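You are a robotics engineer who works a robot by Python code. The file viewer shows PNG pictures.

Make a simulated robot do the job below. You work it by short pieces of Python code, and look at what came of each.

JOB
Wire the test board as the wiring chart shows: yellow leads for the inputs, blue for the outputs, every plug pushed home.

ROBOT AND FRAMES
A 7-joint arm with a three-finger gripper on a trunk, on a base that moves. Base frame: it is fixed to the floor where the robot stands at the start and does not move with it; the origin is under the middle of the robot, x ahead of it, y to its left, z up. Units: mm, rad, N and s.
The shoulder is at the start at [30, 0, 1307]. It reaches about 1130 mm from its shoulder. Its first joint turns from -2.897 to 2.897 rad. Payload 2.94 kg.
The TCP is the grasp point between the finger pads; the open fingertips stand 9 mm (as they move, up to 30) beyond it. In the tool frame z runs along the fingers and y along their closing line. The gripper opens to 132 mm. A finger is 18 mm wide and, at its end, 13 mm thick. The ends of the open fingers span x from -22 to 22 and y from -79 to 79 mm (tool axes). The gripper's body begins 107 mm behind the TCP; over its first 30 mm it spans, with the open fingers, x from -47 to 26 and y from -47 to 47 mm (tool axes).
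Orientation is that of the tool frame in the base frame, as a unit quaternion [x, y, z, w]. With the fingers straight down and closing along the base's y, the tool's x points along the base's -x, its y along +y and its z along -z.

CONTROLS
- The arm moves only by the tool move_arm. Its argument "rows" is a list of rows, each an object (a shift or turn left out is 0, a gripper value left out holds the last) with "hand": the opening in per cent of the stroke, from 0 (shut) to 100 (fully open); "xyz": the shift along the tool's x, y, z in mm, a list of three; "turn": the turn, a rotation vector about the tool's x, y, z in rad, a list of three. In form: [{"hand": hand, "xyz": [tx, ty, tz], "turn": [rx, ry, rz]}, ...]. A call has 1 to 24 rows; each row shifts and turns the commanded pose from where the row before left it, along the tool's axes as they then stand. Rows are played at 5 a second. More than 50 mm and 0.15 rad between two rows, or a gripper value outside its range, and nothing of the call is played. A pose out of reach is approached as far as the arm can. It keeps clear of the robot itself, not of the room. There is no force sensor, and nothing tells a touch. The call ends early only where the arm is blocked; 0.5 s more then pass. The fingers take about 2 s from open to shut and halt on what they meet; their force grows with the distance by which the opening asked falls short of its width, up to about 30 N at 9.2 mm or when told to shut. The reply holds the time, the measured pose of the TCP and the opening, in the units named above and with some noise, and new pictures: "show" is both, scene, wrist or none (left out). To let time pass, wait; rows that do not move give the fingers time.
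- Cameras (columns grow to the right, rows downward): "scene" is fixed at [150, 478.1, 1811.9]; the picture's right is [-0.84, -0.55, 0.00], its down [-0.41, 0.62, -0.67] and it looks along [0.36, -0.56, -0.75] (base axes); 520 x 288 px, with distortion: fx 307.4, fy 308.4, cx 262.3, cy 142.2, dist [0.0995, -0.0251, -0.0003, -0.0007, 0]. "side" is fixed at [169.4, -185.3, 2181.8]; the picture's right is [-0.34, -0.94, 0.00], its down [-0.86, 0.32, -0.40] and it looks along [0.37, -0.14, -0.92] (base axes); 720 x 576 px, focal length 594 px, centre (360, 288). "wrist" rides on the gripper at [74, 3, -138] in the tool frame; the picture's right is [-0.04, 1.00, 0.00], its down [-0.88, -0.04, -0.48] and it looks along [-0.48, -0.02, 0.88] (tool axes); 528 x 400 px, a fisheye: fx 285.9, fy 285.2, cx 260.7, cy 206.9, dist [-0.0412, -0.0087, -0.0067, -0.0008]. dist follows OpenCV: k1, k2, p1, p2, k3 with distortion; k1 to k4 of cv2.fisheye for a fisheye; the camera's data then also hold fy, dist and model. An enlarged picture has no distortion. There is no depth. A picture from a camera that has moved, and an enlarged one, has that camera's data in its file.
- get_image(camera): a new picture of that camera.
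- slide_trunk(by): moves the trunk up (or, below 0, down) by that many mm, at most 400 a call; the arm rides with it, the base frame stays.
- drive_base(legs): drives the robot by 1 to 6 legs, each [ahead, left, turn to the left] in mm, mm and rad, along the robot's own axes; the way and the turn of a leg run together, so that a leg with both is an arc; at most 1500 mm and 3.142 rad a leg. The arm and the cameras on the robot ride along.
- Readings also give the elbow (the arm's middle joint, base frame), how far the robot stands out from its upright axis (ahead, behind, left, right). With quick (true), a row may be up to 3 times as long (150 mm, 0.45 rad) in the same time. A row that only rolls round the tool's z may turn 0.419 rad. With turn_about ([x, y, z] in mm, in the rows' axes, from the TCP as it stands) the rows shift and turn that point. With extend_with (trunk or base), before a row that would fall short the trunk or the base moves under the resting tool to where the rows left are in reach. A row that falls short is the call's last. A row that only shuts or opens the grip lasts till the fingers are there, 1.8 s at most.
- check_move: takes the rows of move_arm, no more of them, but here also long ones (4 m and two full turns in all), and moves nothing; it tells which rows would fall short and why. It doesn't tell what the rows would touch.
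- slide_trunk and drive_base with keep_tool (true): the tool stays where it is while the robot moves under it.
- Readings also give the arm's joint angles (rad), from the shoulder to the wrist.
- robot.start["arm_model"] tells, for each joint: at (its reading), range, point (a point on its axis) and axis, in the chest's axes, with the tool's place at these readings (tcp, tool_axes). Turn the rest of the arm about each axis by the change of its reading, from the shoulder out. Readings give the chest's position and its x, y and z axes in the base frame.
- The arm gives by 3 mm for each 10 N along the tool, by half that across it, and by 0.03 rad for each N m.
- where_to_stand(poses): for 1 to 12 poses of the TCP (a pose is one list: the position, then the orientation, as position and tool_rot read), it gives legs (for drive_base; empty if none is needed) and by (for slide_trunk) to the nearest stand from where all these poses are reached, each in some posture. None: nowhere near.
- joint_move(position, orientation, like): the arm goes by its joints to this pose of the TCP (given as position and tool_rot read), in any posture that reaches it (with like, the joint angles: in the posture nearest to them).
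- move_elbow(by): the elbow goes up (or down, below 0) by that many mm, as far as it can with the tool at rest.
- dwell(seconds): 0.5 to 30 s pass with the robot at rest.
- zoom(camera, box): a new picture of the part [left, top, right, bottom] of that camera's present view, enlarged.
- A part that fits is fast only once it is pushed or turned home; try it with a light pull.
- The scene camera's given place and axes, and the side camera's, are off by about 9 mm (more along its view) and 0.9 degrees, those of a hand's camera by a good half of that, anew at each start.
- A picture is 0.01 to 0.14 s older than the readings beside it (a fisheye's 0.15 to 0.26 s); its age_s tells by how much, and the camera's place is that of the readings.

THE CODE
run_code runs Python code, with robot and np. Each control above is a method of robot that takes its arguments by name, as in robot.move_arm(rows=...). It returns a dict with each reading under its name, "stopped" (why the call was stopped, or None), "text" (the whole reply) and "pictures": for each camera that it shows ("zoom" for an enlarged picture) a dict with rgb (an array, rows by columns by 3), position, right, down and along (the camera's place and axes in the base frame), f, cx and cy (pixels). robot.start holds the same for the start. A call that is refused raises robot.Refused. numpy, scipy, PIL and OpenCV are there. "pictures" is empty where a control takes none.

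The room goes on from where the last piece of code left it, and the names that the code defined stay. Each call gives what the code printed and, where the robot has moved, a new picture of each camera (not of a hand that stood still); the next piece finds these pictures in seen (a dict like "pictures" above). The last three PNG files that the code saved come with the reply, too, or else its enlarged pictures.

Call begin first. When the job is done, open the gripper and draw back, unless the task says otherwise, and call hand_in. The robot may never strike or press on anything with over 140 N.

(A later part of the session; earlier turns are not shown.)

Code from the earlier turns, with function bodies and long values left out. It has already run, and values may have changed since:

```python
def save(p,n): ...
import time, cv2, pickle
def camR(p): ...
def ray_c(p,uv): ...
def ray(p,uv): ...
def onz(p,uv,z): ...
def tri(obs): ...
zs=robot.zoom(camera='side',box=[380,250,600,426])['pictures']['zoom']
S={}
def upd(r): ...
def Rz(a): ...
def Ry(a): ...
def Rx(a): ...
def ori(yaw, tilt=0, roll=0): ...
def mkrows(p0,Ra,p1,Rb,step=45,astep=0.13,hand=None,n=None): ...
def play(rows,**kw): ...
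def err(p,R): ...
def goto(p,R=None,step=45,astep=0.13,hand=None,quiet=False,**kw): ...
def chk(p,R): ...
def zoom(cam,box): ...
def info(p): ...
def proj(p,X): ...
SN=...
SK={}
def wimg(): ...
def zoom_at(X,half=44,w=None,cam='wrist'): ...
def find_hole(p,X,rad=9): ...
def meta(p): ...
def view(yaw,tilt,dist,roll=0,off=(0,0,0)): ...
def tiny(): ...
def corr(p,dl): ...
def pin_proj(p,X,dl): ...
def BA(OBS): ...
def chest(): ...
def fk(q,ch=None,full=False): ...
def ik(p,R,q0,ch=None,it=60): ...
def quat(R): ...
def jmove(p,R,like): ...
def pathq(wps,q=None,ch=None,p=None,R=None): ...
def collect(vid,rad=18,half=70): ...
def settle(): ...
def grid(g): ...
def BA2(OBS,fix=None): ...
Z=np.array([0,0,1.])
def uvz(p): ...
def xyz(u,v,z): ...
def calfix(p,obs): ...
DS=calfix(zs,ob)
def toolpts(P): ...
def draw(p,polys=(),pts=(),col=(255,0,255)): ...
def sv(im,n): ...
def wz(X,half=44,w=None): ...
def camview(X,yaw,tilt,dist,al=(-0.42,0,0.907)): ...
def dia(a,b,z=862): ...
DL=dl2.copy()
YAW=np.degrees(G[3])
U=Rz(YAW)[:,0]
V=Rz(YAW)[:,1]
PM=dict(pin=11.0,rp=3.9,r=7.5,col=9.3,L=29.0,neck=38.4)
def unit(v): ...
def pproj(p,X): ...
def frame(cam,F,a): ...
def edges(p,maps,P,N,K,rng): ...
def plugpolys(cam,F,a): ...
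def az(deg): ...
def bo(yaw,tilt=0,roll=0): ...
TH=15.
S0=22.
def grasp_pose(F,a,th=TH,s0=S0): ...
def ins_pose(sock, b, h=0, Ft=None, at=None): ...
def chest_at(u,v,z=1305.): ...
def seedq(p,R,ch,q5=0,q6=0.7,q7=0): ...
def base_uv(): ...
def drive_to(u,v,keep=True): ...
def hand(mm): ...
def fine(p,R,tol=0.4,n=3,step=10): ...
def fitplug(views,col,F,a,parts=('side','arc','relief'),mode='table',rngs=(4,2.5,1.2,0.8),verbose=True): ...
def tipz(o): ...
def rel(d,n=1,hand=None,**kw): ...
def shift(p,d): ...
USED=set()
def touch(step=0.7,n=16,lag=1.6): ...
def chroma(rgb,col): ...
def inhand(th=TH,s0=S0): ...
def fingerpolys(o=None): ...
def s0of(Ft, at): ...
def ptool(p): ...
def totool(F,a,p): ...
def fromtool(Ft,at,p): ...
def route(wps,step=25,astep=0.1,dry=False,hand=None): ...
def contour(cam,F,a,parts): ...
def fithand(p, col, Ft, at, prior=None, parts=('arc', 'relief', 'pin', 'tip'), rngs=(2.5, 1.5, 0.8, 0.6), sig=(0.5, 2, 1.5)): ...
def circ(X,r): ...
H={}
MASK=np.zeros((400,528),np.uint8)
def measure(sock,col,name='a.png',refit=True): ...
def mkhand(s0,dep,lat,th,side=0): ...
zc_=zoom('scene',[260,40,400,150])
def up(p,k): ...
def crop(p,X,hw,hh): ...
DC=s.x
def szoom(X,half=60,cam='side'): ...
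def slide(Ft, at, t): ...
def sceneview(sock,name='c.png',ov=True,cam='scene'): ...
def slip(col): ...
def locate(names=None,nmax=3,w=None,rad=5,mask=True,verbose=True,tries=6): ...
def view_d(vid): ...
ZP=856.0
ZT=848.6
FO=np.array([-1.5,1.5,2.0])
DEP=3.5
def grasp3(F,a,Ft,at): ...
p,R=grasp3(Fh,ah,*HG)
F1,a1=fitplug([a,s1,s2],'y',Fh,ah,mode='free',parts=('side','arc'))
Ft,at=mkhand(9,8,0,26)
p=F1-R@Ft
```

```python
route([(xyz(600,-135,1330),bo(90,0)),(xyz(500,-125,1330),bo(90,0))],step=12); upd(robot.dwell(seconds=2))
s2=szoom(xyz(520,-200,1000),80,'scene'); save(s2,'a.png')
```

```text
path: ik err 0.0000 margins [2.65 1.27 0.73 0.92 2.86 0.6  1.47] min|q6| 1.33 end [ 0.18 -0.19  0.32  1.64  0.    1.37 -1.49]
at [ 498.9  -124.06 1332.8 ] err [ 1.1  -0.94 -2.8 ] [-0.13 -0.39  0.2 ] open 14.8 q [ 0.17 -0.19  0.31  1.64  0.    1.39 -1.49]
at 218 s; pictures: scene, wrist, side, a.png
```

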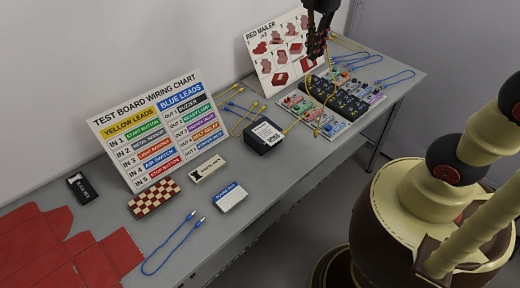

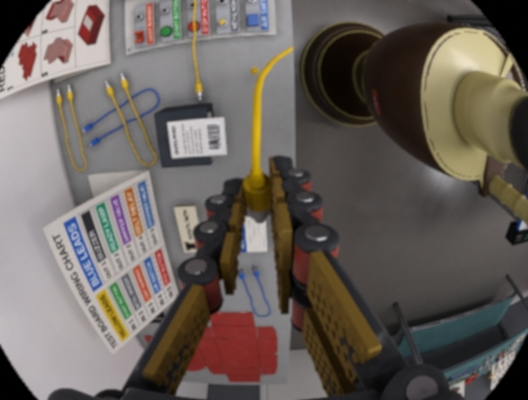

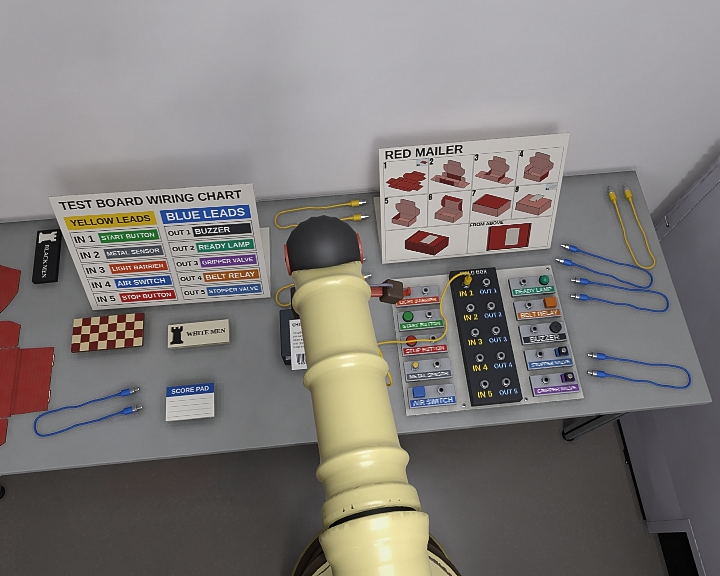

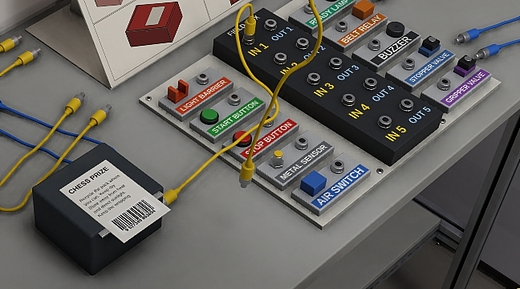

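```python
w=corr(wimg(),DL); X,e=tri([(s2,(243,184)),(w,(254,72))]); print(uvz(X),e)
off=uvz(X-S['p']); print(off)
zt=ZT-off[2]
wps=[(xyz(500-off[0],-205-off[1],zt+15),bo(90,0)),(xyz(500-off[0],-175-off[1],zt-25),bo(90,0)),(xyz(505,-30,1130),bo(90,0)),(xyz(505,40,1010),bo(90,-10)),(xyz(500,80,930),bo(90,-10))]
route(wps,step=15); settle(); save(szoom(xyz(520,-50,860),70,'scene'),'a.png')
```

```text
[ 514.36 -182.37  948.58] [10.62487177245537, 10.624871772455405]
[  15.4   -58.03 -383.92]
path: ik err 0.0000 margins [2.54 1.23 0.82 0.74 2.63 0.72 1.46] min|q6| 0.69 end [-0.32  0.26  0.69  1.61 -0.23  0.69 -0.81]
at [504.98  79.23 927.1 ] err [-4.98  0.77  2.9 ] [-0.38  0.42  0.3 ] open 14.8 q [-0.32  0.25  0.69  1.62 -0.23  0.68 -0.81]
at 230 s; pictures: scene, wrist, side, a.png
```

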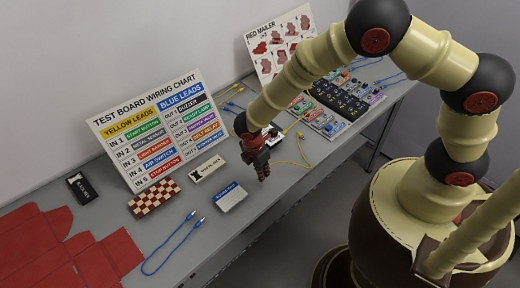

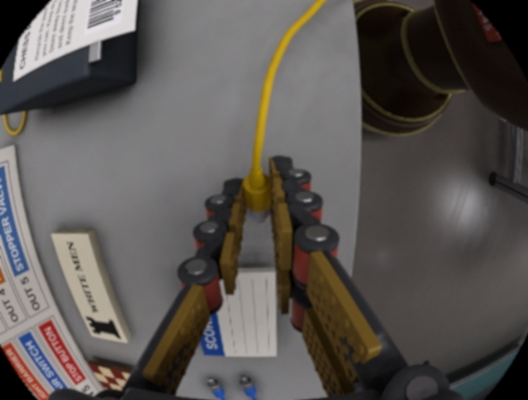

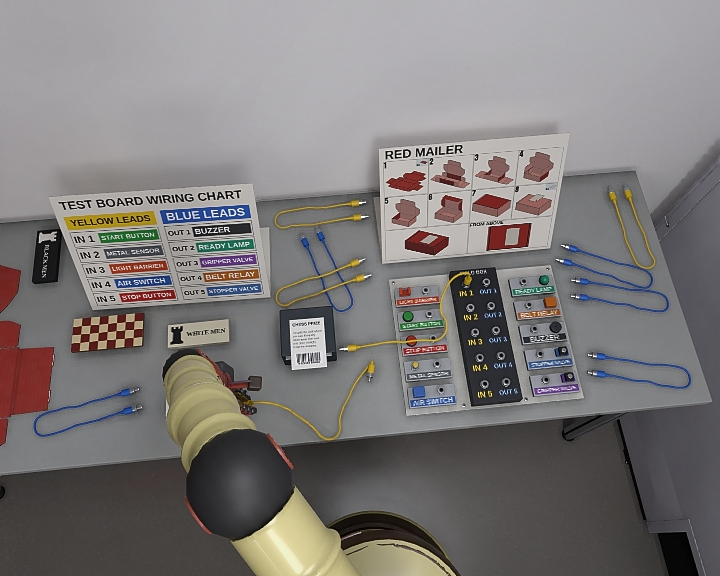

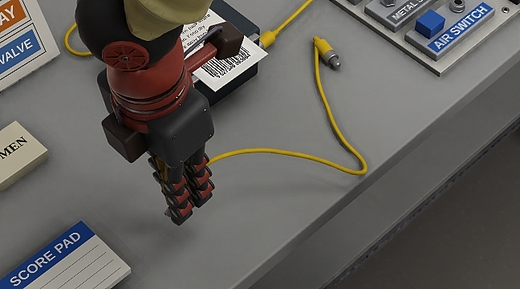

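```python
route([(xyz(520,120,960),bo(90,-10)),(xyz(525,235,960),bo(90,-10))],step=15); settle(); save(szoom(xyz(520,-50,860),120),'a.png')
route([(xyz(520,150,950),bo(80,-15)),(xyz(500,85,915),bo(100,-22))],step=15); settle(); save(szoom(xyz(520,-50,860),120),'b.png')
```

```text
path: ik err 0.0000 margins [2.36 1.59 1.   1.03 2.66 1.08 2.19] min|q6| 0.79 end [-0.5   0.47  0.55  1.33 -0.16  0.92 -0.71]
at [521.94 237.41 959.2 ] err [ 3.06 -2.41  0.8 ] [ 0.42  0.28 -0.19] open 14.8 q [-0.52  0.46  0.55  1.33 -0.17  0.92 -0.7 ]
path: ik err 0.0000 margins [2.39 1.63 0.98 1.   2.39 1.08 2.31] min|q6| 0.80 end [-0.43  0.34  0.68  1.56 -0.47  0.8  -0.69]
at [500.24  83.29 916.7 ] err [-0.24  1.71 -1.7 ] [ 0.42 -0.13 -0.11] open 14.8 q [-0.43  0.34  0.68  1.56 -0.47  0.81 -0.69]
at 238 s; pictures: scene, wrist, side, a.png, b.png
```

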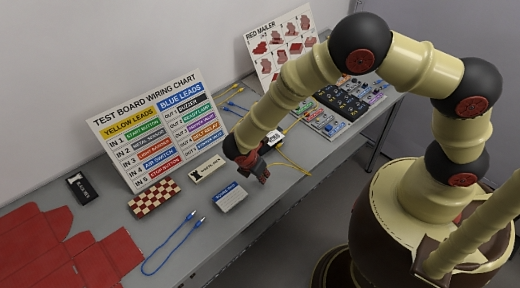

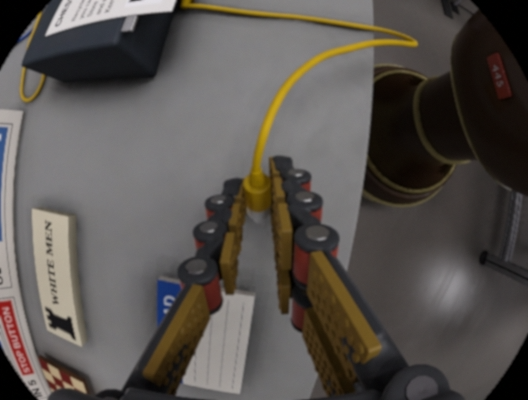

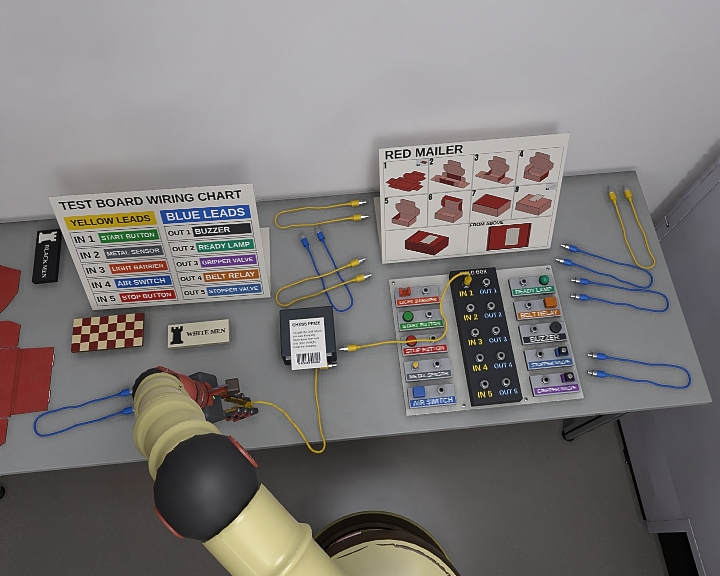

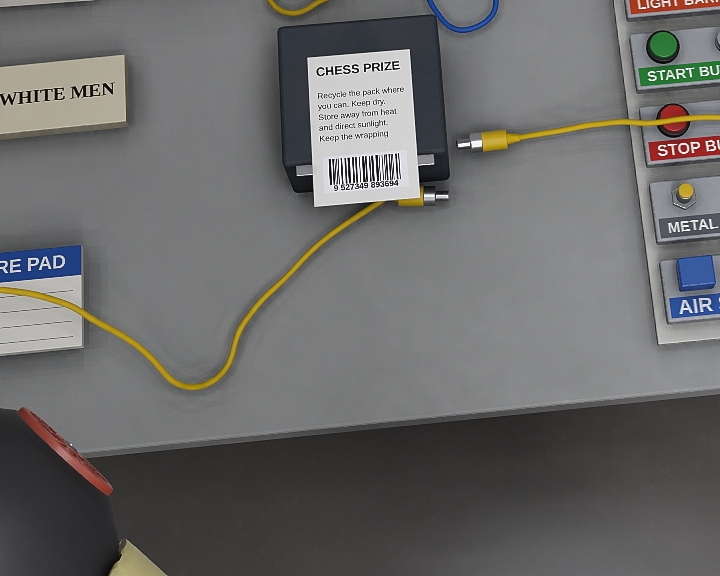

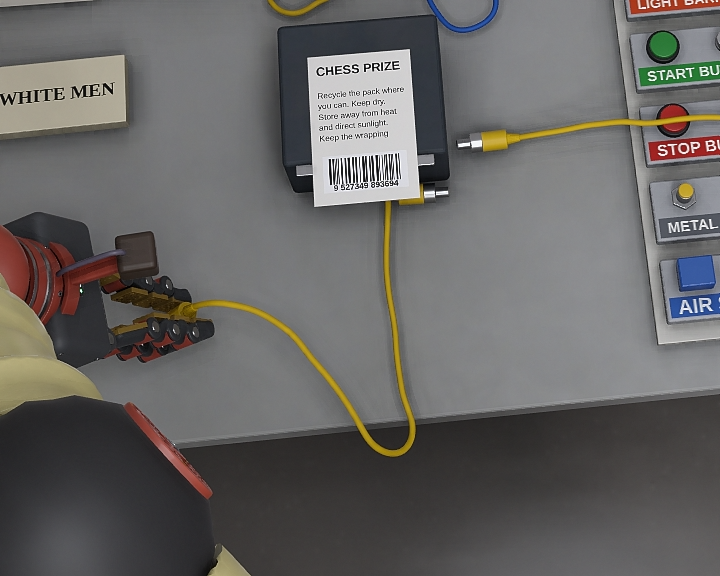

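```python
R=bo(50,6)
route([(xyz(560,75,930),bo(70,-5)),(xyz(600,75,915),R),(xyz(600,75,ZT+30.8+2.3+2),R)],step=12); settle()
upd(robot.move_arm(rows=[{'hand':hand(30)}])); settle(); rel(Z*100,4)
route([(xyz(560,-100,1080),bo(70,0))]); save(szoom(xyz(560,-50,860),70,'scene'),'a.png')
```

```text
path: ik err 0.0000 margins [2.47 1.67 0.96 1.01 2.44 1.21 2.31] min|q6| 0.48 end [-0.13  0.39  0.69  1.48  0.11  0.48 -0.59]
at [598.27  74.54 884.2 ] err [ 1.73  0.46 -0.5 ] [-0.06 -0.11 -0.22] open 14.8 q [-0.13  0.38  0.69  1.49  0.11  0.48 -0.59]
path: ik err 0.0000 margins [2.72 1.49 1.02 0.87 2.78 1.15 1.89] min|q6| 0.67 end [ 0.14  0.02  0.57  1.7   0.    0.85 -1.11]
at [ 559.83  -99.07 1079.6 ] err [ 0.17 -0.93  0.4 ] [-0.15  0.05  0.13] open 29.5 q [ 0.13  0.01  0.57  1.7   0.01  0.85 -1.1 ]
at 248 s; pictures: scene, wrist, side, a.png
```

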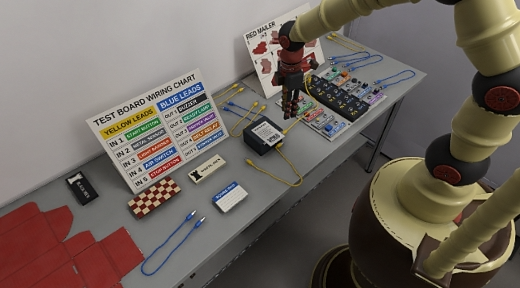

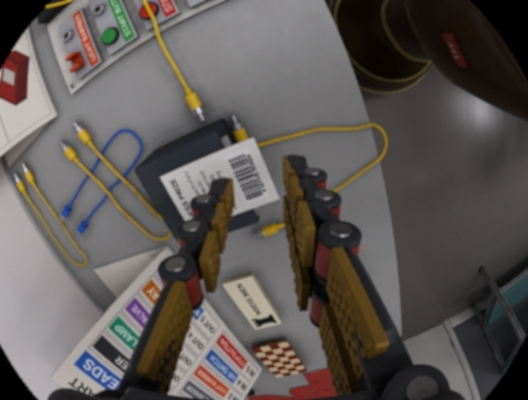

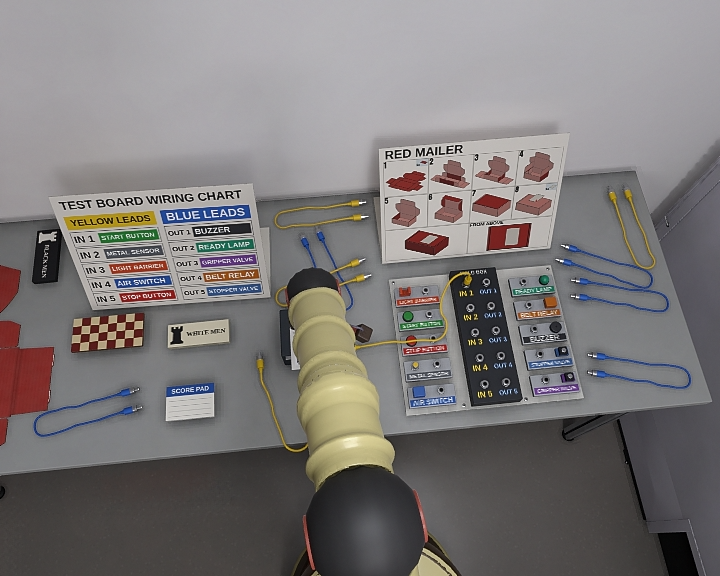

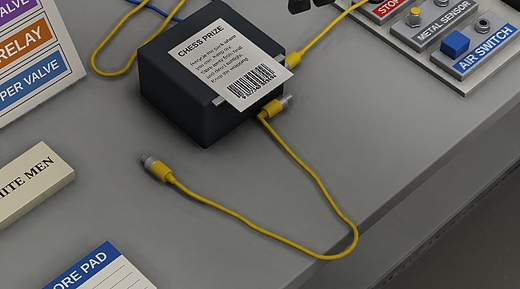

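```python
from scipy import ndimage as ndi
def rectify(p,c,half,z=None,res=0.5):
    z=ZP if z is None else z; n=int(2*half/res); t=(np.arange(n)+0.5)*res-half
    P=xyz(c[0],c[1],z)+(-t)[:,None,None]*U+(-t)[None,:,None]*V; uv=proj(p,P.reshape(-1,3)).reshape(n,n,2)-0.5
    return cv2.remap(p['rgb'],uv[...,0].astype(np.float32),uv[...,1].astype(np.float32),cv2.INTER_LINEAR),P
def findplug(p,col,c,half=45):
    im,P=rectify(p,c,half); f=im.astype(np.float32); ch=chroma(im,col)
    m=(ch>35)&(ch>0.55*f.max(2))&((f[...,1]>0.68*f[...,0]) if col=='y' else True)
    dt=ndi.distance_transform_edt(m)*0.5; core=dt>4.6; lab,n=ndi.label(core); best=None
    for i in range(1,n+1):
        X=P[lab==i]; d=np.linalg.norm(uvz(X.mean(0))[:2]-c[:2])
        if len(X)>60 and (best is None or d<best[0]): best=(d,X)
    X=best[1]; cen=X.mean(0); sc_=[]
    for ang in range(0,360,3):
        a=az(ang); s=-(P-cen)@a; l=abs((P-cen)@np.cross(Z,a))
        sc_.append(m[(abs(s)<9)&(l<7)].mean()+0.7*m[(s>12)&(s<20)&(l<2.5)].mean()-0.7*m[(s<-13)&(s>-24)&(l<6)].mean()-m[(abs(s)<9)&(l>8.5)&(l<12)].mean())
    a=az(3*int(np.argmax(sc_))); return cen+a*19.5,a
def azof(a): return (np.degrees(np.arctan2(a[1],a[0]))-YAW+180)%360-180
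def inhand(th=TH,s0=S0): return mkhand(s0,(7.45-22*np.sin(np.radians(th)))/np.cos(np.radians(th)),0,th)
def look(col,c,name='a.png',half=60):
    p=wz(xyz(c[0],c[1],ZP),half); F,a=findplug(p,col,np.array(c,float)); F,a=fitplug([p],col,F,a)
    sv(draw(p,plugpolys(p['position'],F,a)),name); return F,a
def pick(col,F,a,op=25,s0=21.5,zp=None):
    global ZP
    z0=ZP; ZP=zp or ZP
    try:
        p,R=grasp_pose(F,a,s0=s0); goto(p+Z*30,R,step=20,hand=hand(op),quiet=True); settle()
        b=wz(F-a*14,44); F,a=fitplug([b],col,F,a); p,R=grasp_pose(F,a,s0=s0)
        goto(p+Z*6,R,step=10,quiet=True); b=wz(F-a*14,44); F,a=fitplug([b],col,F,a); p,R=grasp_pose(F,a,s0=s0)
        t=ptool(b)[0]; d=p-t; d[2]=p[2]-0.5*(t[2]+S['p'][2])-1.3; rel(d,2)
        b=wz(F-a*14,44); F,a=fitplug([b],col,F,a); print('before closing',s0of(*totool(F,a,b)),'z',S['p'][2]); sv(draw(b,plugpolys(b['position'],F,a)),'a.png')
    finally: ZP=z0
    upd(robot.move_arm(rows=[{'hand':0}])); settle(); rel(Z*30,3); print('opening',S['o'])
    H['col']=col; H['prior']=(DEP,inhand()[1]); H['Ft'],H['at']=mkhand(s0,DEP,-0.4,14.5); refit('b.png')
def refit(name='a.png',**kw):
    w=corr(wimg(),DL); F,a=fromtool(H['Ft'],H['at'],w); b=wz(F-a*14,44,w)
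    H['Ft'],H['at']=fithand(b,H['col'],H['Ft'],H['at'],prior=H['prior'],sig=(0.1,1.0,0.7),**kw); F,a=fromtool(H['Ft'],H['at'],b)
    if name: sv(draw(b,plugpolys(b['position'],F,a)),name)
route([(xyz(640,-190,1000),bo(90,10))],hand=hand(40)); settle()
F,a_=look('y',(635,-165))
```

```text
path: ik err 0.0000 margins [2.48 1.54 1.03 0.91 2.62 1.18 1.13] min|q6| 0.80 end [ 0.39  0.29  0.59  1.47  0.24  0.83 -1.87]
at [ 642.45 -189.69  999.8 ] err [-2.45 -0.31  0.2 ] [ 0.09 -0.16 -0.33] open 39.4 q [ 0.38  0.28  0.59  1.48  0.24  0.83 -1.87]
fit [ 624.65 -142.82  856.  ] az 91.6 el 0.0 n 44 med res 0.06
at 251 s; pictures: scene, wrist, side, a.png
```

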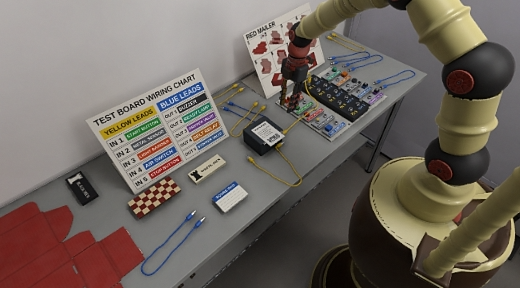

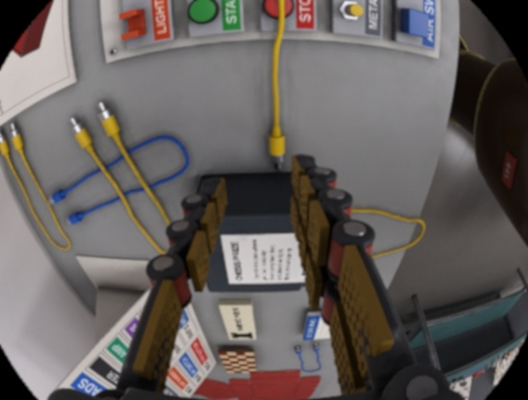

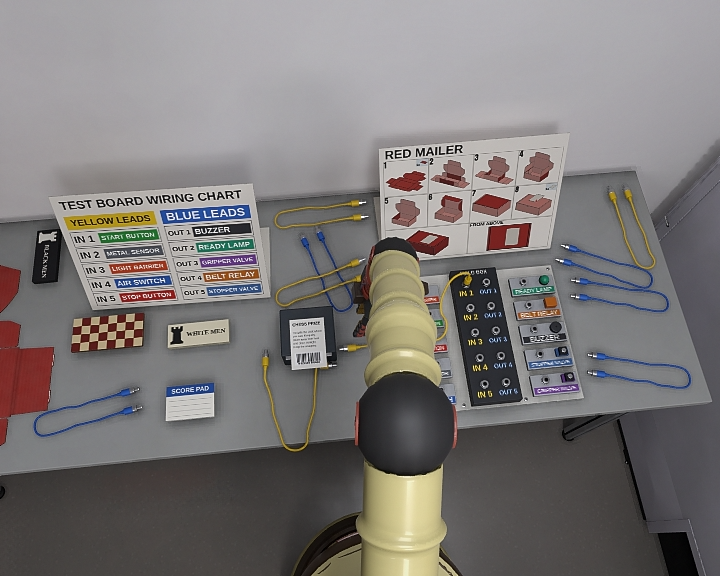

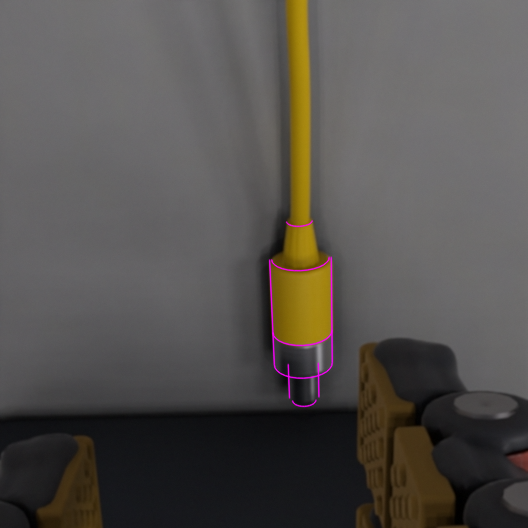

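```python
pick('y',F,a_)
wps=[(xyz(630,-200,980),bo(90,0)),(xyz(660,-270,1020),bo(90,-40)),ins_pose('start',-90,70,H['Ft'],H['at'])]
route(wps,dry=True);
```

```text
fit [ 624.85 -141.68  856.  ] az 91.9 el 0.0 n 44 med res 0.06
fit [ 625.54 -142.91  856.  ] az 91.9 el 0.0 n 44 med res 0.06
fit [ 623.94 -144.27  856.  ] az 91.2 el 0.0 n 44 med res 0.04
before closing [20.26  2.38  0.72] z 884.8
opening 14.7
hand: s0,depth,lat [21.61  3.49 -0.54] theta 15.3 side 0.2 n 38 med 0.04
path: ik err 0.0000 margins [2.49 1.37 0.97 1.04 1.57 0.58 1.08] min|q6| 0.71 end [ 0.1   0.69  0.69  1.19 -1.3   1.43 -0.57]
at 257 s; pictures: scene, wrist, side, a.png, b.png
```

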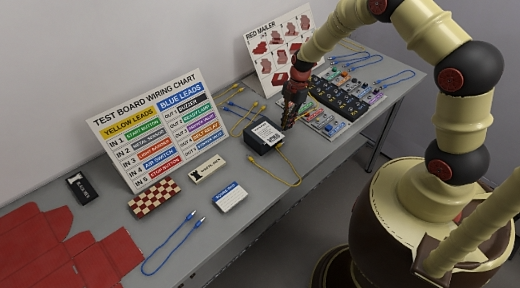

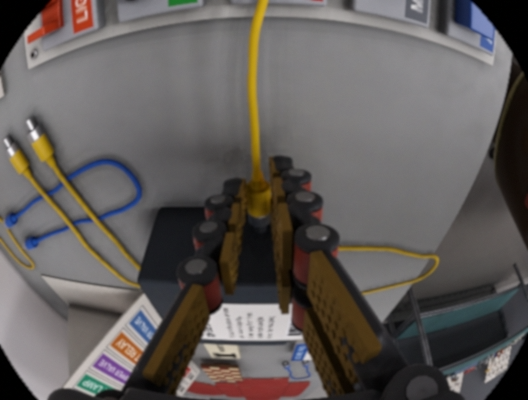

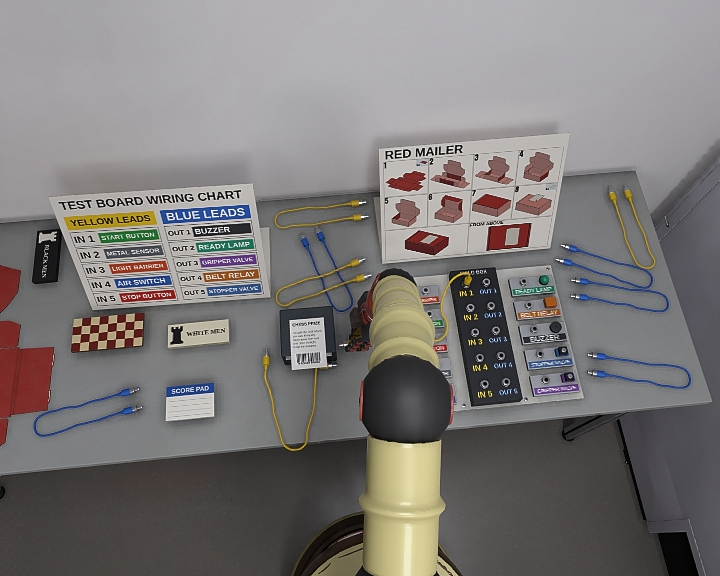

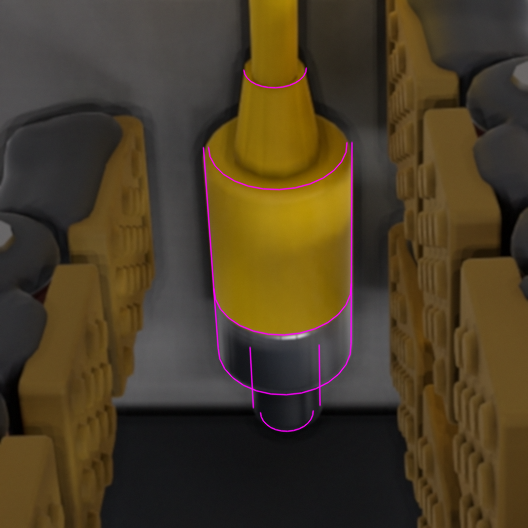

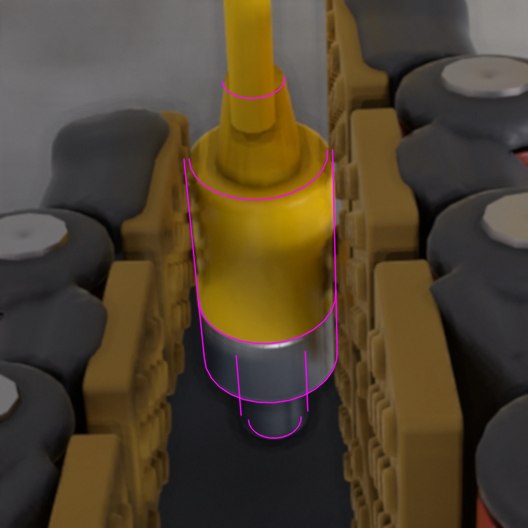

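```python
route(wps); settle(); refit('a.png'); save(szoom(xyz(660,-380,900),100),'b.png'); save(szoom(xyz(660,-380,930),55,'scene'),'c.png')
```

```text
path: ik err 0.0000 margins [2.49 1.37 0.97 1.04 1.57 0.58 1.08] min|q6| 0.71 end [ 0.1   0.69  0.69  1.19 -1.3   1.43 -0.57]
at [ 682.36 -320.29  979.  ] err [ 1.74 -1.7  -0.08] [-0.04  0.27  0.32] open 14.7 q [ 0.1   0.68  0.69  1.19 -1.29  1.43 -0.56]
hand: s0,depth,lat [21.52  3.5  -0.49] theta 14.6 side 0.2 n 40 med 0.06
at 262 s; pictures: scene, wrist, side, a.png, b.png, c.png
```

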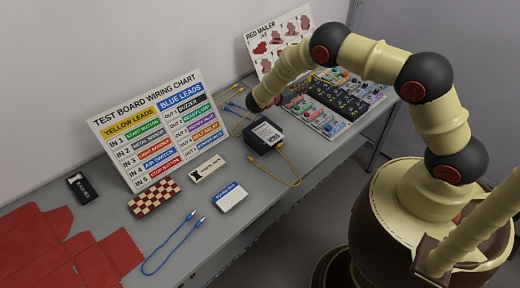

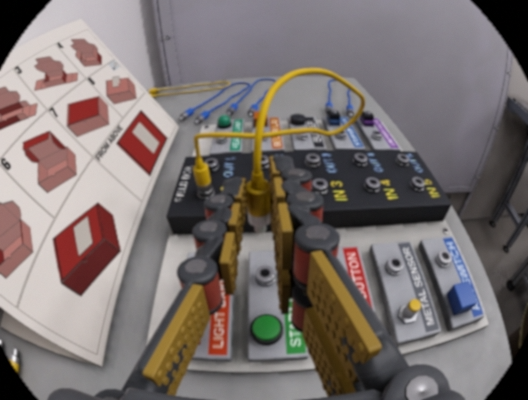

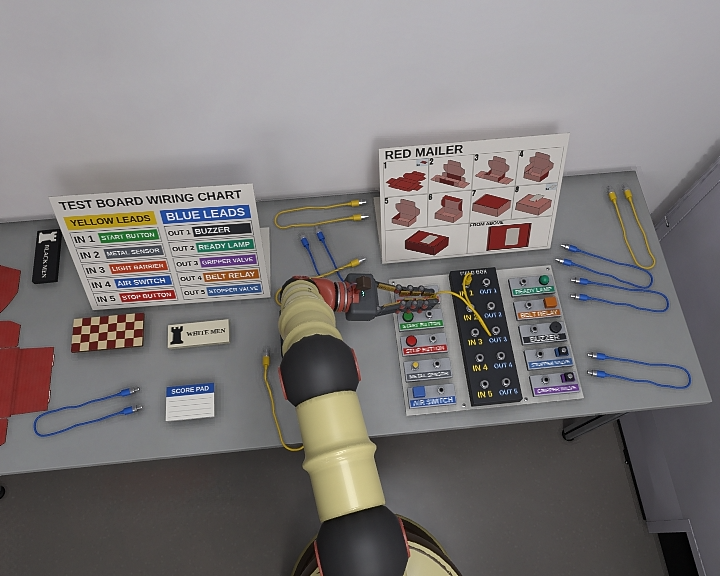

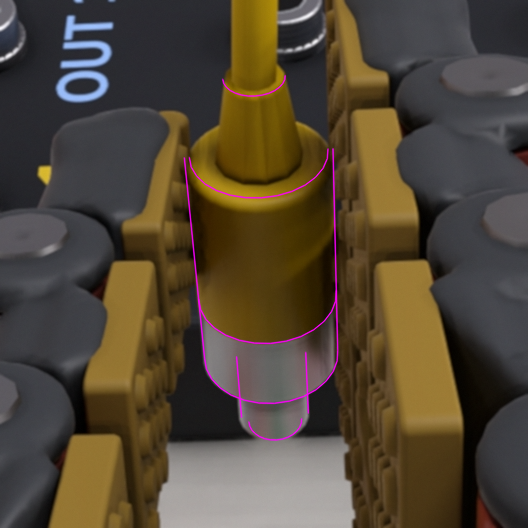

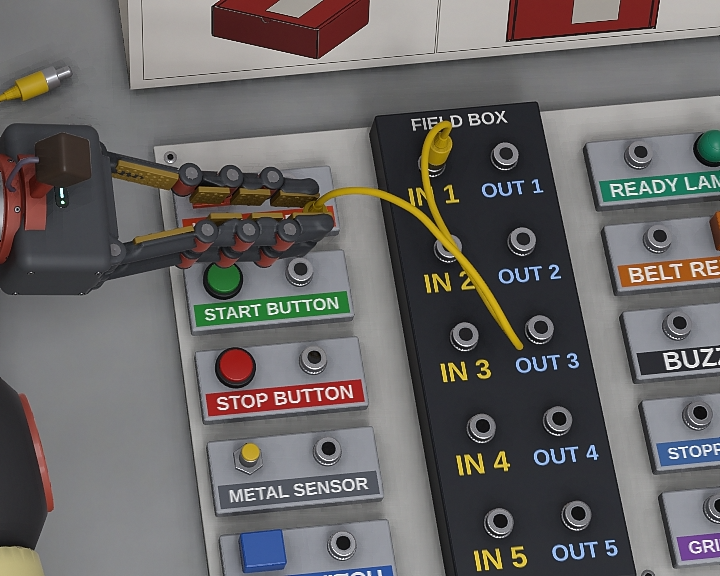

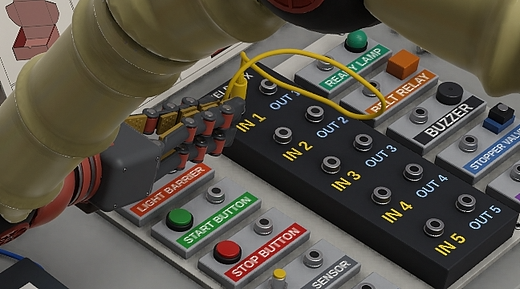

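```python
p0,R0_=ins_pose('start',-90,70,H['Ft'],H['at'])
route([(xyz(660,-280,1080),R0_),(xyz(690,-230,1120),R0_@Rz(-70))],step=20); settle(); save(szoom(xyz(720,-380,980),100),'a.png'); save(szoom(xyz(720,-380,980),65,'scene'),'b.png')
```

```text
path: ik err 0.0001 margins [2.79 1.45 0.93 1.2  1.59 0.43 1.07] min|q6| 1.45 end [-0.04  0.59  0.47  1.32 -1.19  1.58 -1.94]
at [ 690.21 -228.88 1120.5 ] err [-0.21 -1.12 -0.5 ] [ 0.42  0.13 -0.01] open 14.7 q [-0.04  0.59  0.46  1.33 -1.19  1.58 -1.93]
at 267 s; pictures: scene, wrist, side, a.png, b.png
```

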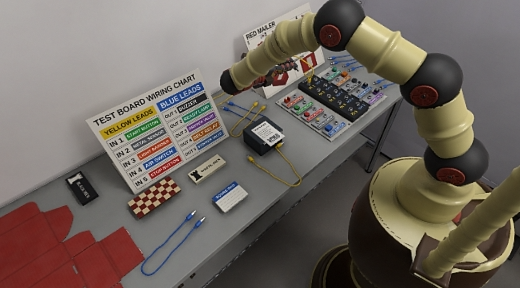

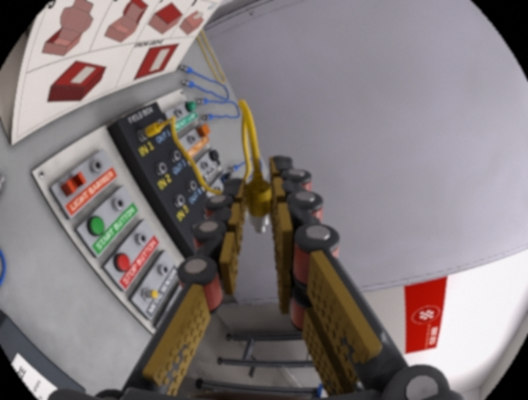

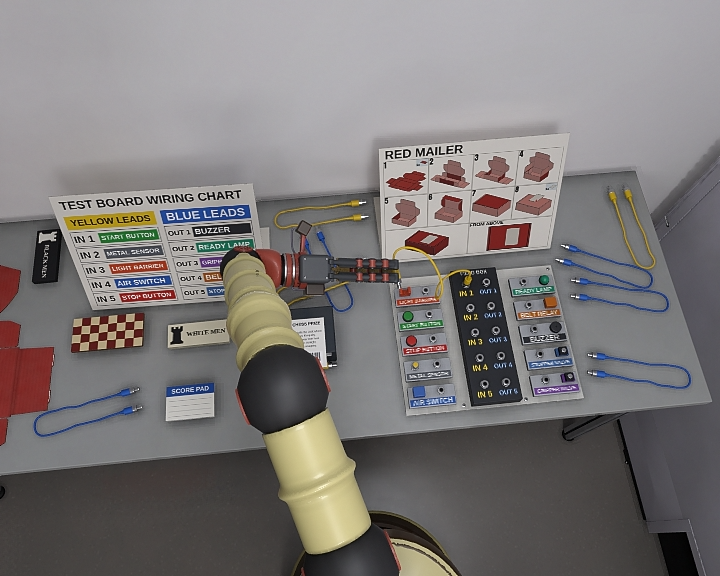

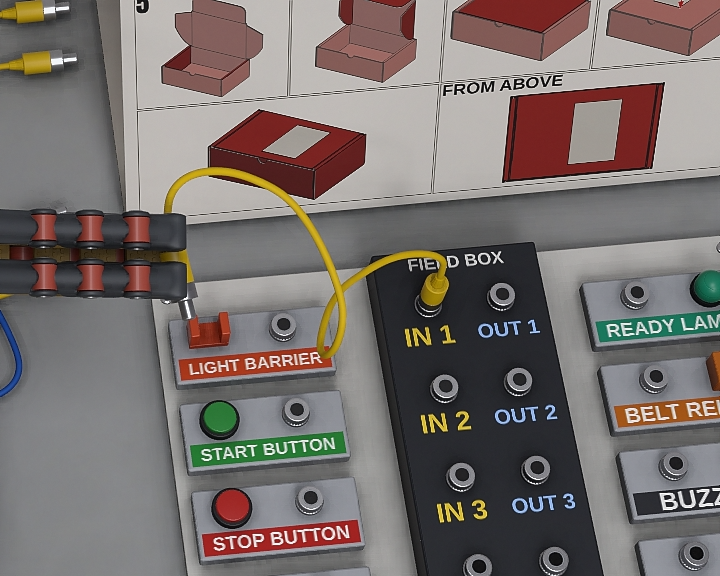

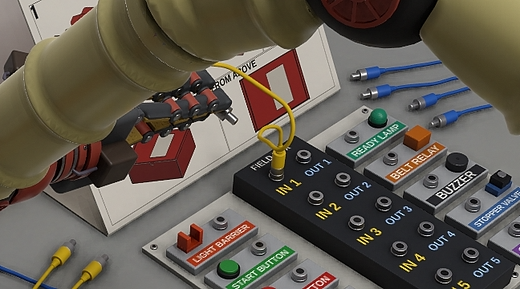

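```python
def measure(sock,name='a.png'):
    w=corr(wimg(),DL); d=locate(w=w,verbose=False); F,a_=fromtool(H['Ft'],H['at'],w)
    b=shift(wz(F-a_*8,44,w),d); F,a_=fromtool(H['Ft'],H['at'],b); e=F+a_*PM['pin']-SK[sock]; H['b']=b; H['F']=F; H['a']=a_
    print('  tip-socket',uvz(e),'axis',uvz(a_),'corr',uvz(d),LOC,'slip %.2f'%slip(H['col']),'open',S['o'])
    if name: sv(draw(b,plugpolys(b['position'],F,a_)+[circ(SK[sock],4.5)]),name)
    return e
LOC=[]
def locate(names=None,nmax=3,w=None,rad=5,mask=True,verbose=True,tries=7):
    w=w or corr(wimg(),DL); todo=[]; LOC.clear()
    for n in (names or SN):
        u,v=proj(w,SK[n])
        if n not in USED and 40<u<488 and 20<v<372 and (SK[n]-w['position'])@w['along']>30 and not(mask and S['o']<35 and MASK[int(v),int(u)]): todo.append(n)
    dist=lambda n:np.linalg.norm(SK[n]-w['position']); dirn=lambda n:unit(SK[n]-w['position']); ob=[]; k=0
    while todo and len(ob)<nmax and k<tries:
        n=min(todo,key=lambda n:dist(n)*(1 if not ob else 1/(0.15+min(np.linalg.norm(dirn(n)-dirn(o[0])) for o in ob)**0.7)))
        todo.remove(n); p=wz(SK[n],max(22,286*16/dist(n)),w); k+=1; b=find_hole(p,SK[n],rad)
        if b and 0.75<b[2]<1.2: ob.append((n,p,b[1]+0.5))
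    if len(ob)<1: print('locate: none'); return np.zeros(3)
    while True:
        A=np.zeros((3,3));b=np.zeros(3);L=[]
        for m,p,uv in ob:
            o,d=ray(p,uv); M=np.eye(3)-np.outer(d[0],d[0]); A+=M; b+=M@(SK[m]-o); L.append((M,SK[m]-o))
        d=np.linalg.solve(A+np.eye(3)*0.01,b); rs=[np.linalg.norm(M@(e-d)) for M,e in L]
        if len(ob)>2 and max(rs)>0.6: ob.pop(int(np.argmax(rs)))
        else: break
    LOC.extend([o[0] for o in ob]+[round(float(max(rs)),2)])
    if verbose: print('locate',LOC,uvz(d))
    return d
def align(sock,b,tol=0.55):
    p,R=ins_pose(sock,b,20,H['Ft'],H['at']); goto(p,R,step=10,quiet=True); settle(); e=measure(sock,None)
    rel(-e*[1,1,0]-Z*(e[2]-3.0),2); e=measure(sock)
    for i in range(3):
        if np.linalg.norm(e[:2])<tol: break
        rel(-e*[1,1,0]*0.9); e=measure(sock)
    H['e']=e; return e
route([(xyz(680,-280,1080),R0_),(p0,R0_)],step=20); settle(); refit(None)
align('start',-90); sceneview('start','b.png'); save(szoom(xyz(660,-380,900),100),'c.png')
```

```text
path: ik err 0.0001 margins [2.76 1.36 0.93 1.16 1.56 0.43 1.16] min|q6| 1.43 end [ 0.1   0.7   0.68  1.19 -1.3   1.43 -0.56]
at [ 684.19 -323.03  978.2 ] err [-0.04  1.14  0.34] [-0.36 -0.31 -0.19] open 14.7 q [ 0.1   0.7   0.67  1.21 -1.3   1.43 -0.56]
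hand: s0,depth,lat [21.51  3.5  -0.41] theta 14.8 side 0.0 n 40 med 0.05
  tip-socket [1.45 2.37 8.77] axis [ 0.  0. -1.] corr [ 0.3   0.49 -0.67] ['light', 'metal', 'in3', 0.12] slip 0.06 open 14.7
  tip-socket [ 0.03 -0.23  3.15] axis [ 0.  0. -1.] corr [-0.02  1.09 -0.06] ['light', 'metal', 'in3', 0.16] slip 0.07 open 14.7
at 275 s; pictures: scene, wrist, side, a.png, b.png, c.png
```

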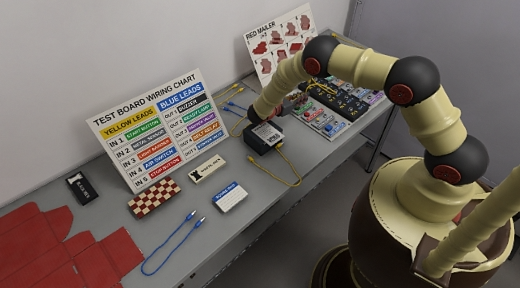

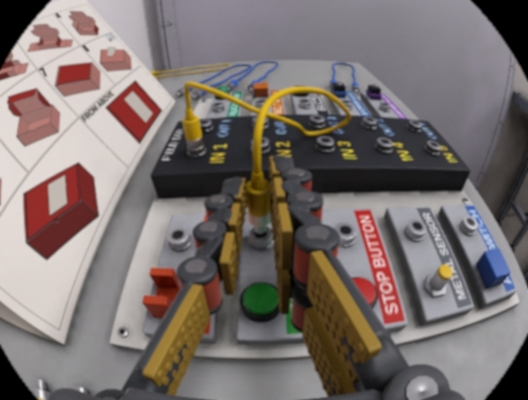

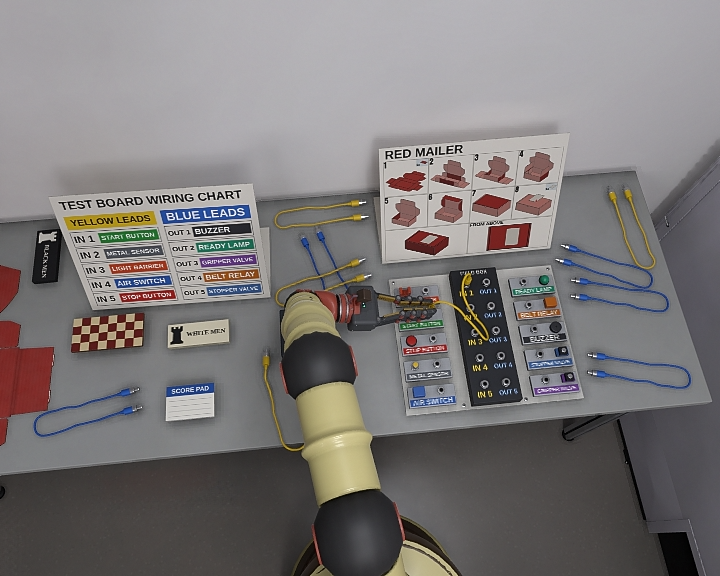

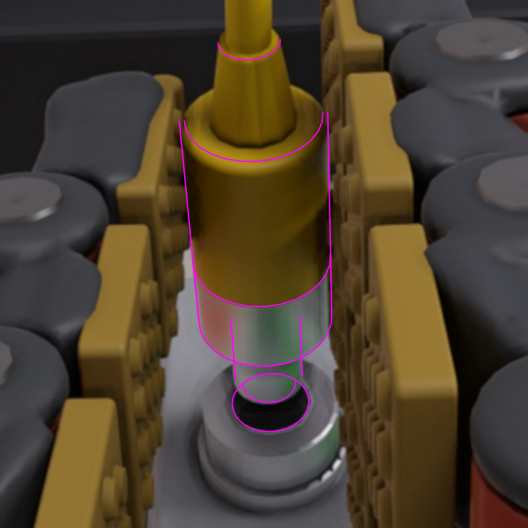

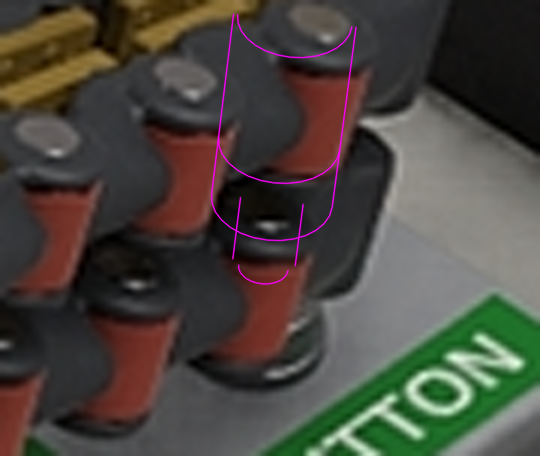

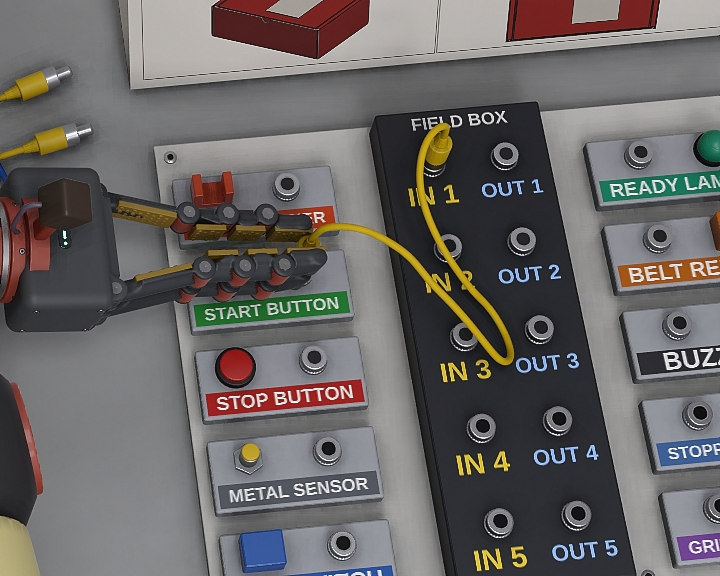

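```python
A_=corr(zs,DS); B_=corr(zc_,DC)
for n,a,b in [('green',(92,215),(174,176)),('red',(102,296),(201,194)),('metal',(116,375),(229,206)),('air',(127,461),(258,228)),('light1',(68,130),(143,153)),('light2',(95,128),(154,149)),('lamp',(538,95),(272,75)),('relay',(558,170),(298,88)),('buzz',(576,250),(325,105)),('stopv',(601,327),(353,116)),('gripv',(622,412),(383,133)),('in5',(342,438),(317,181))]:
    X,e=tri([(A_,a),(B_,b)]); print(n,uvz(X),np.round(e,1))
w=corr(wimg(),DL); g_=wz(xyz(683,-302,884),45,w); save(g_,'a.png')
for zz in (880,884,888): print(zz,uvz(onz(A_,(92,215),zz)),proj(g_,onz(A_,(92,215),zz)))
p,R=ins_pose('start',-90,0,H['Ft'],H['at'])
for zz in (29,0,-25,-50): print(zz,uvz(p+R@(FO+[-22,10,zz])))
```

```text
green [ 684.82 -298.49  873.15] [0.3 0.3]
red [ 623.51 -297.45  874.72] [0.5 0.5]
metal [ 563.57 -297.12  889.31] [1. 1.]
air [ 504.6  -297.49  883.51] [0.1 0.1]
light1 [ 745.67 -286.86  891.65] [1.4 1.4]
light2 [ 742.68 -307.24  891.9 ] [1.2 1.2]
lamp [ 743.35 -631.96  881.86] [0.6 0.6]
relay [ 683.41 -632.58  883.84] [0.5 0.5]
buzz [ 623.54 -634.28  877.88] [0.7 0.7]
stopv [ 564.94 -635.62  885.27] [0. 0.]
gripv [ 504.13 -637.3   882.48] [1.3 1.3]
in5 [ 502.69 -441.95  893.52] [1. 1.]
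880 [ 682.62 -297.51  880.  ] [268.06 305.92]
884 [ 681.17 -297.    884.  ] [280.35 291.21]
888 [ 679.73 -296.49  888.  ] [293.15 275.89]
29 [ 672.77 -345.89  877.94]
0 [ 672.76 -317.85  885.34]
-25 [ 672.76 -293.68  891.71]
-50 [ 672.75 -269.5   898.08]
at 275 s; pictures: a.png
```

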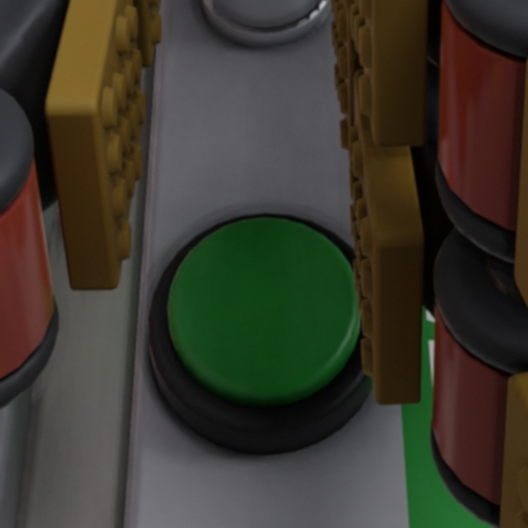

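```python
def push(sock):
    z0=H['e'][2]; rel(-Z*(z0+6.5),3); e=measure(sock,'a.png')
    if e[2]>-2.8: print('NOT ENTERED'); H['cmd']=-6.5; return False
    rel(-Z*14.5,5); settle(); e=measure(sock,'b.png'); H['cmd']=-21; H['seat']=e
    return e[2]<-10
print(push('start'))
```

```text
tip-socket [-0.15  0.03 -3.03] axis [ 0. -0. -1.] corr [ 0.91  0.5  -0.06] ['stop', 'light', 'metal', 0.2] slip 0.07 open 14.7
  tip-socket [  0.03   0.1  -10.45] axis [ 0.01 -0.01 -1.  ] corr [-0.19  0.65 -0.34] ['stop', 'light', 'metal', 0.2] slip 0.06 open 14.7
True
at 277 s; pictures: scene, wrist, side, a.png, b.png
```

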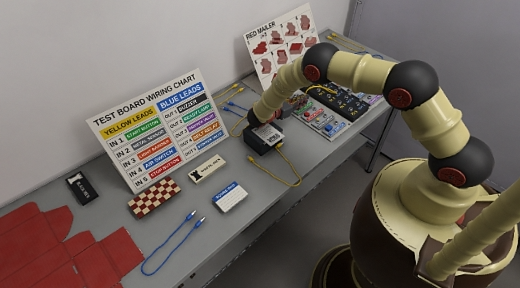

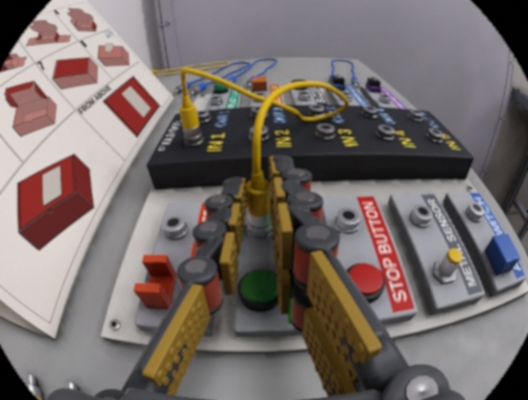

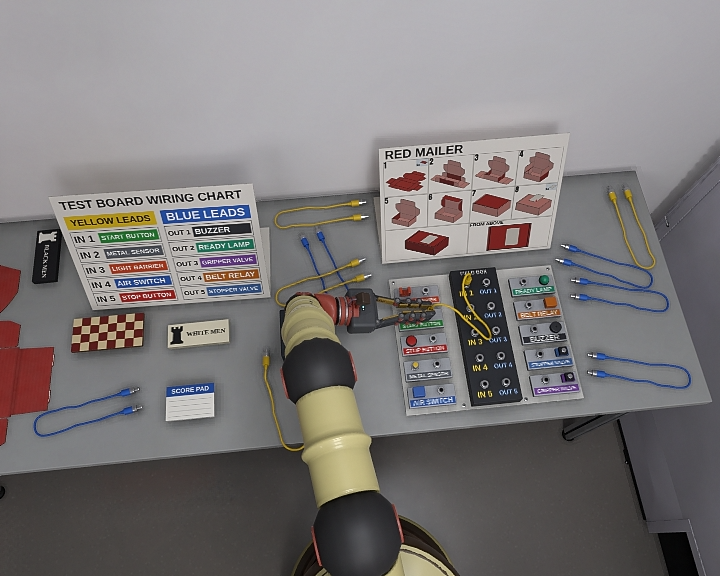

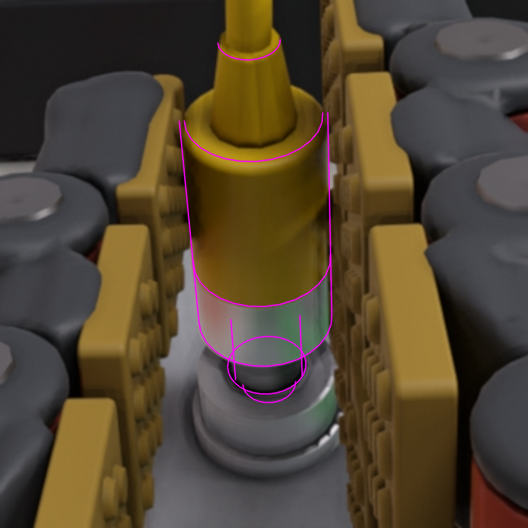

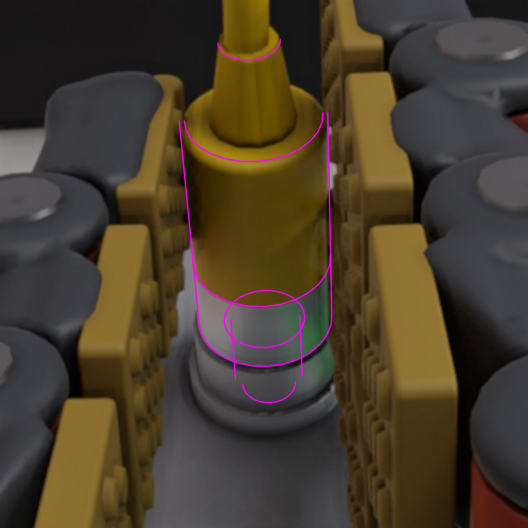

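```python
rel(-Z*2.5); e=measure('start','a.png'); H['cmd']-=2.5
def pulltest(sock,name='b.png'):
    rel(Z*(-11-H['cmd']+2.5),3); settle(); e=measure(sock,name); rel(-Z*2.5); return e
pulltest('start')
```

```text
tip-socket [  0.01   0.07 -10.38] axis [ 0.02 -0.01 -1.  ] corr [-0.19  0.69 -0.17] ['stop', 'light', 'metal', 0.03] slip 0.04 open 14.7
  tip-socket [  0.28   0.17 -10.8 ] axis [ 0.    0.01 -1.  ] corr [0.16 0.27 0.2 ] ['stop', 'light', 'metal', 0.03] slip -0.02 open 14.7
at 280 s; pictures: scene, wrist, side, a.png, b.png
```

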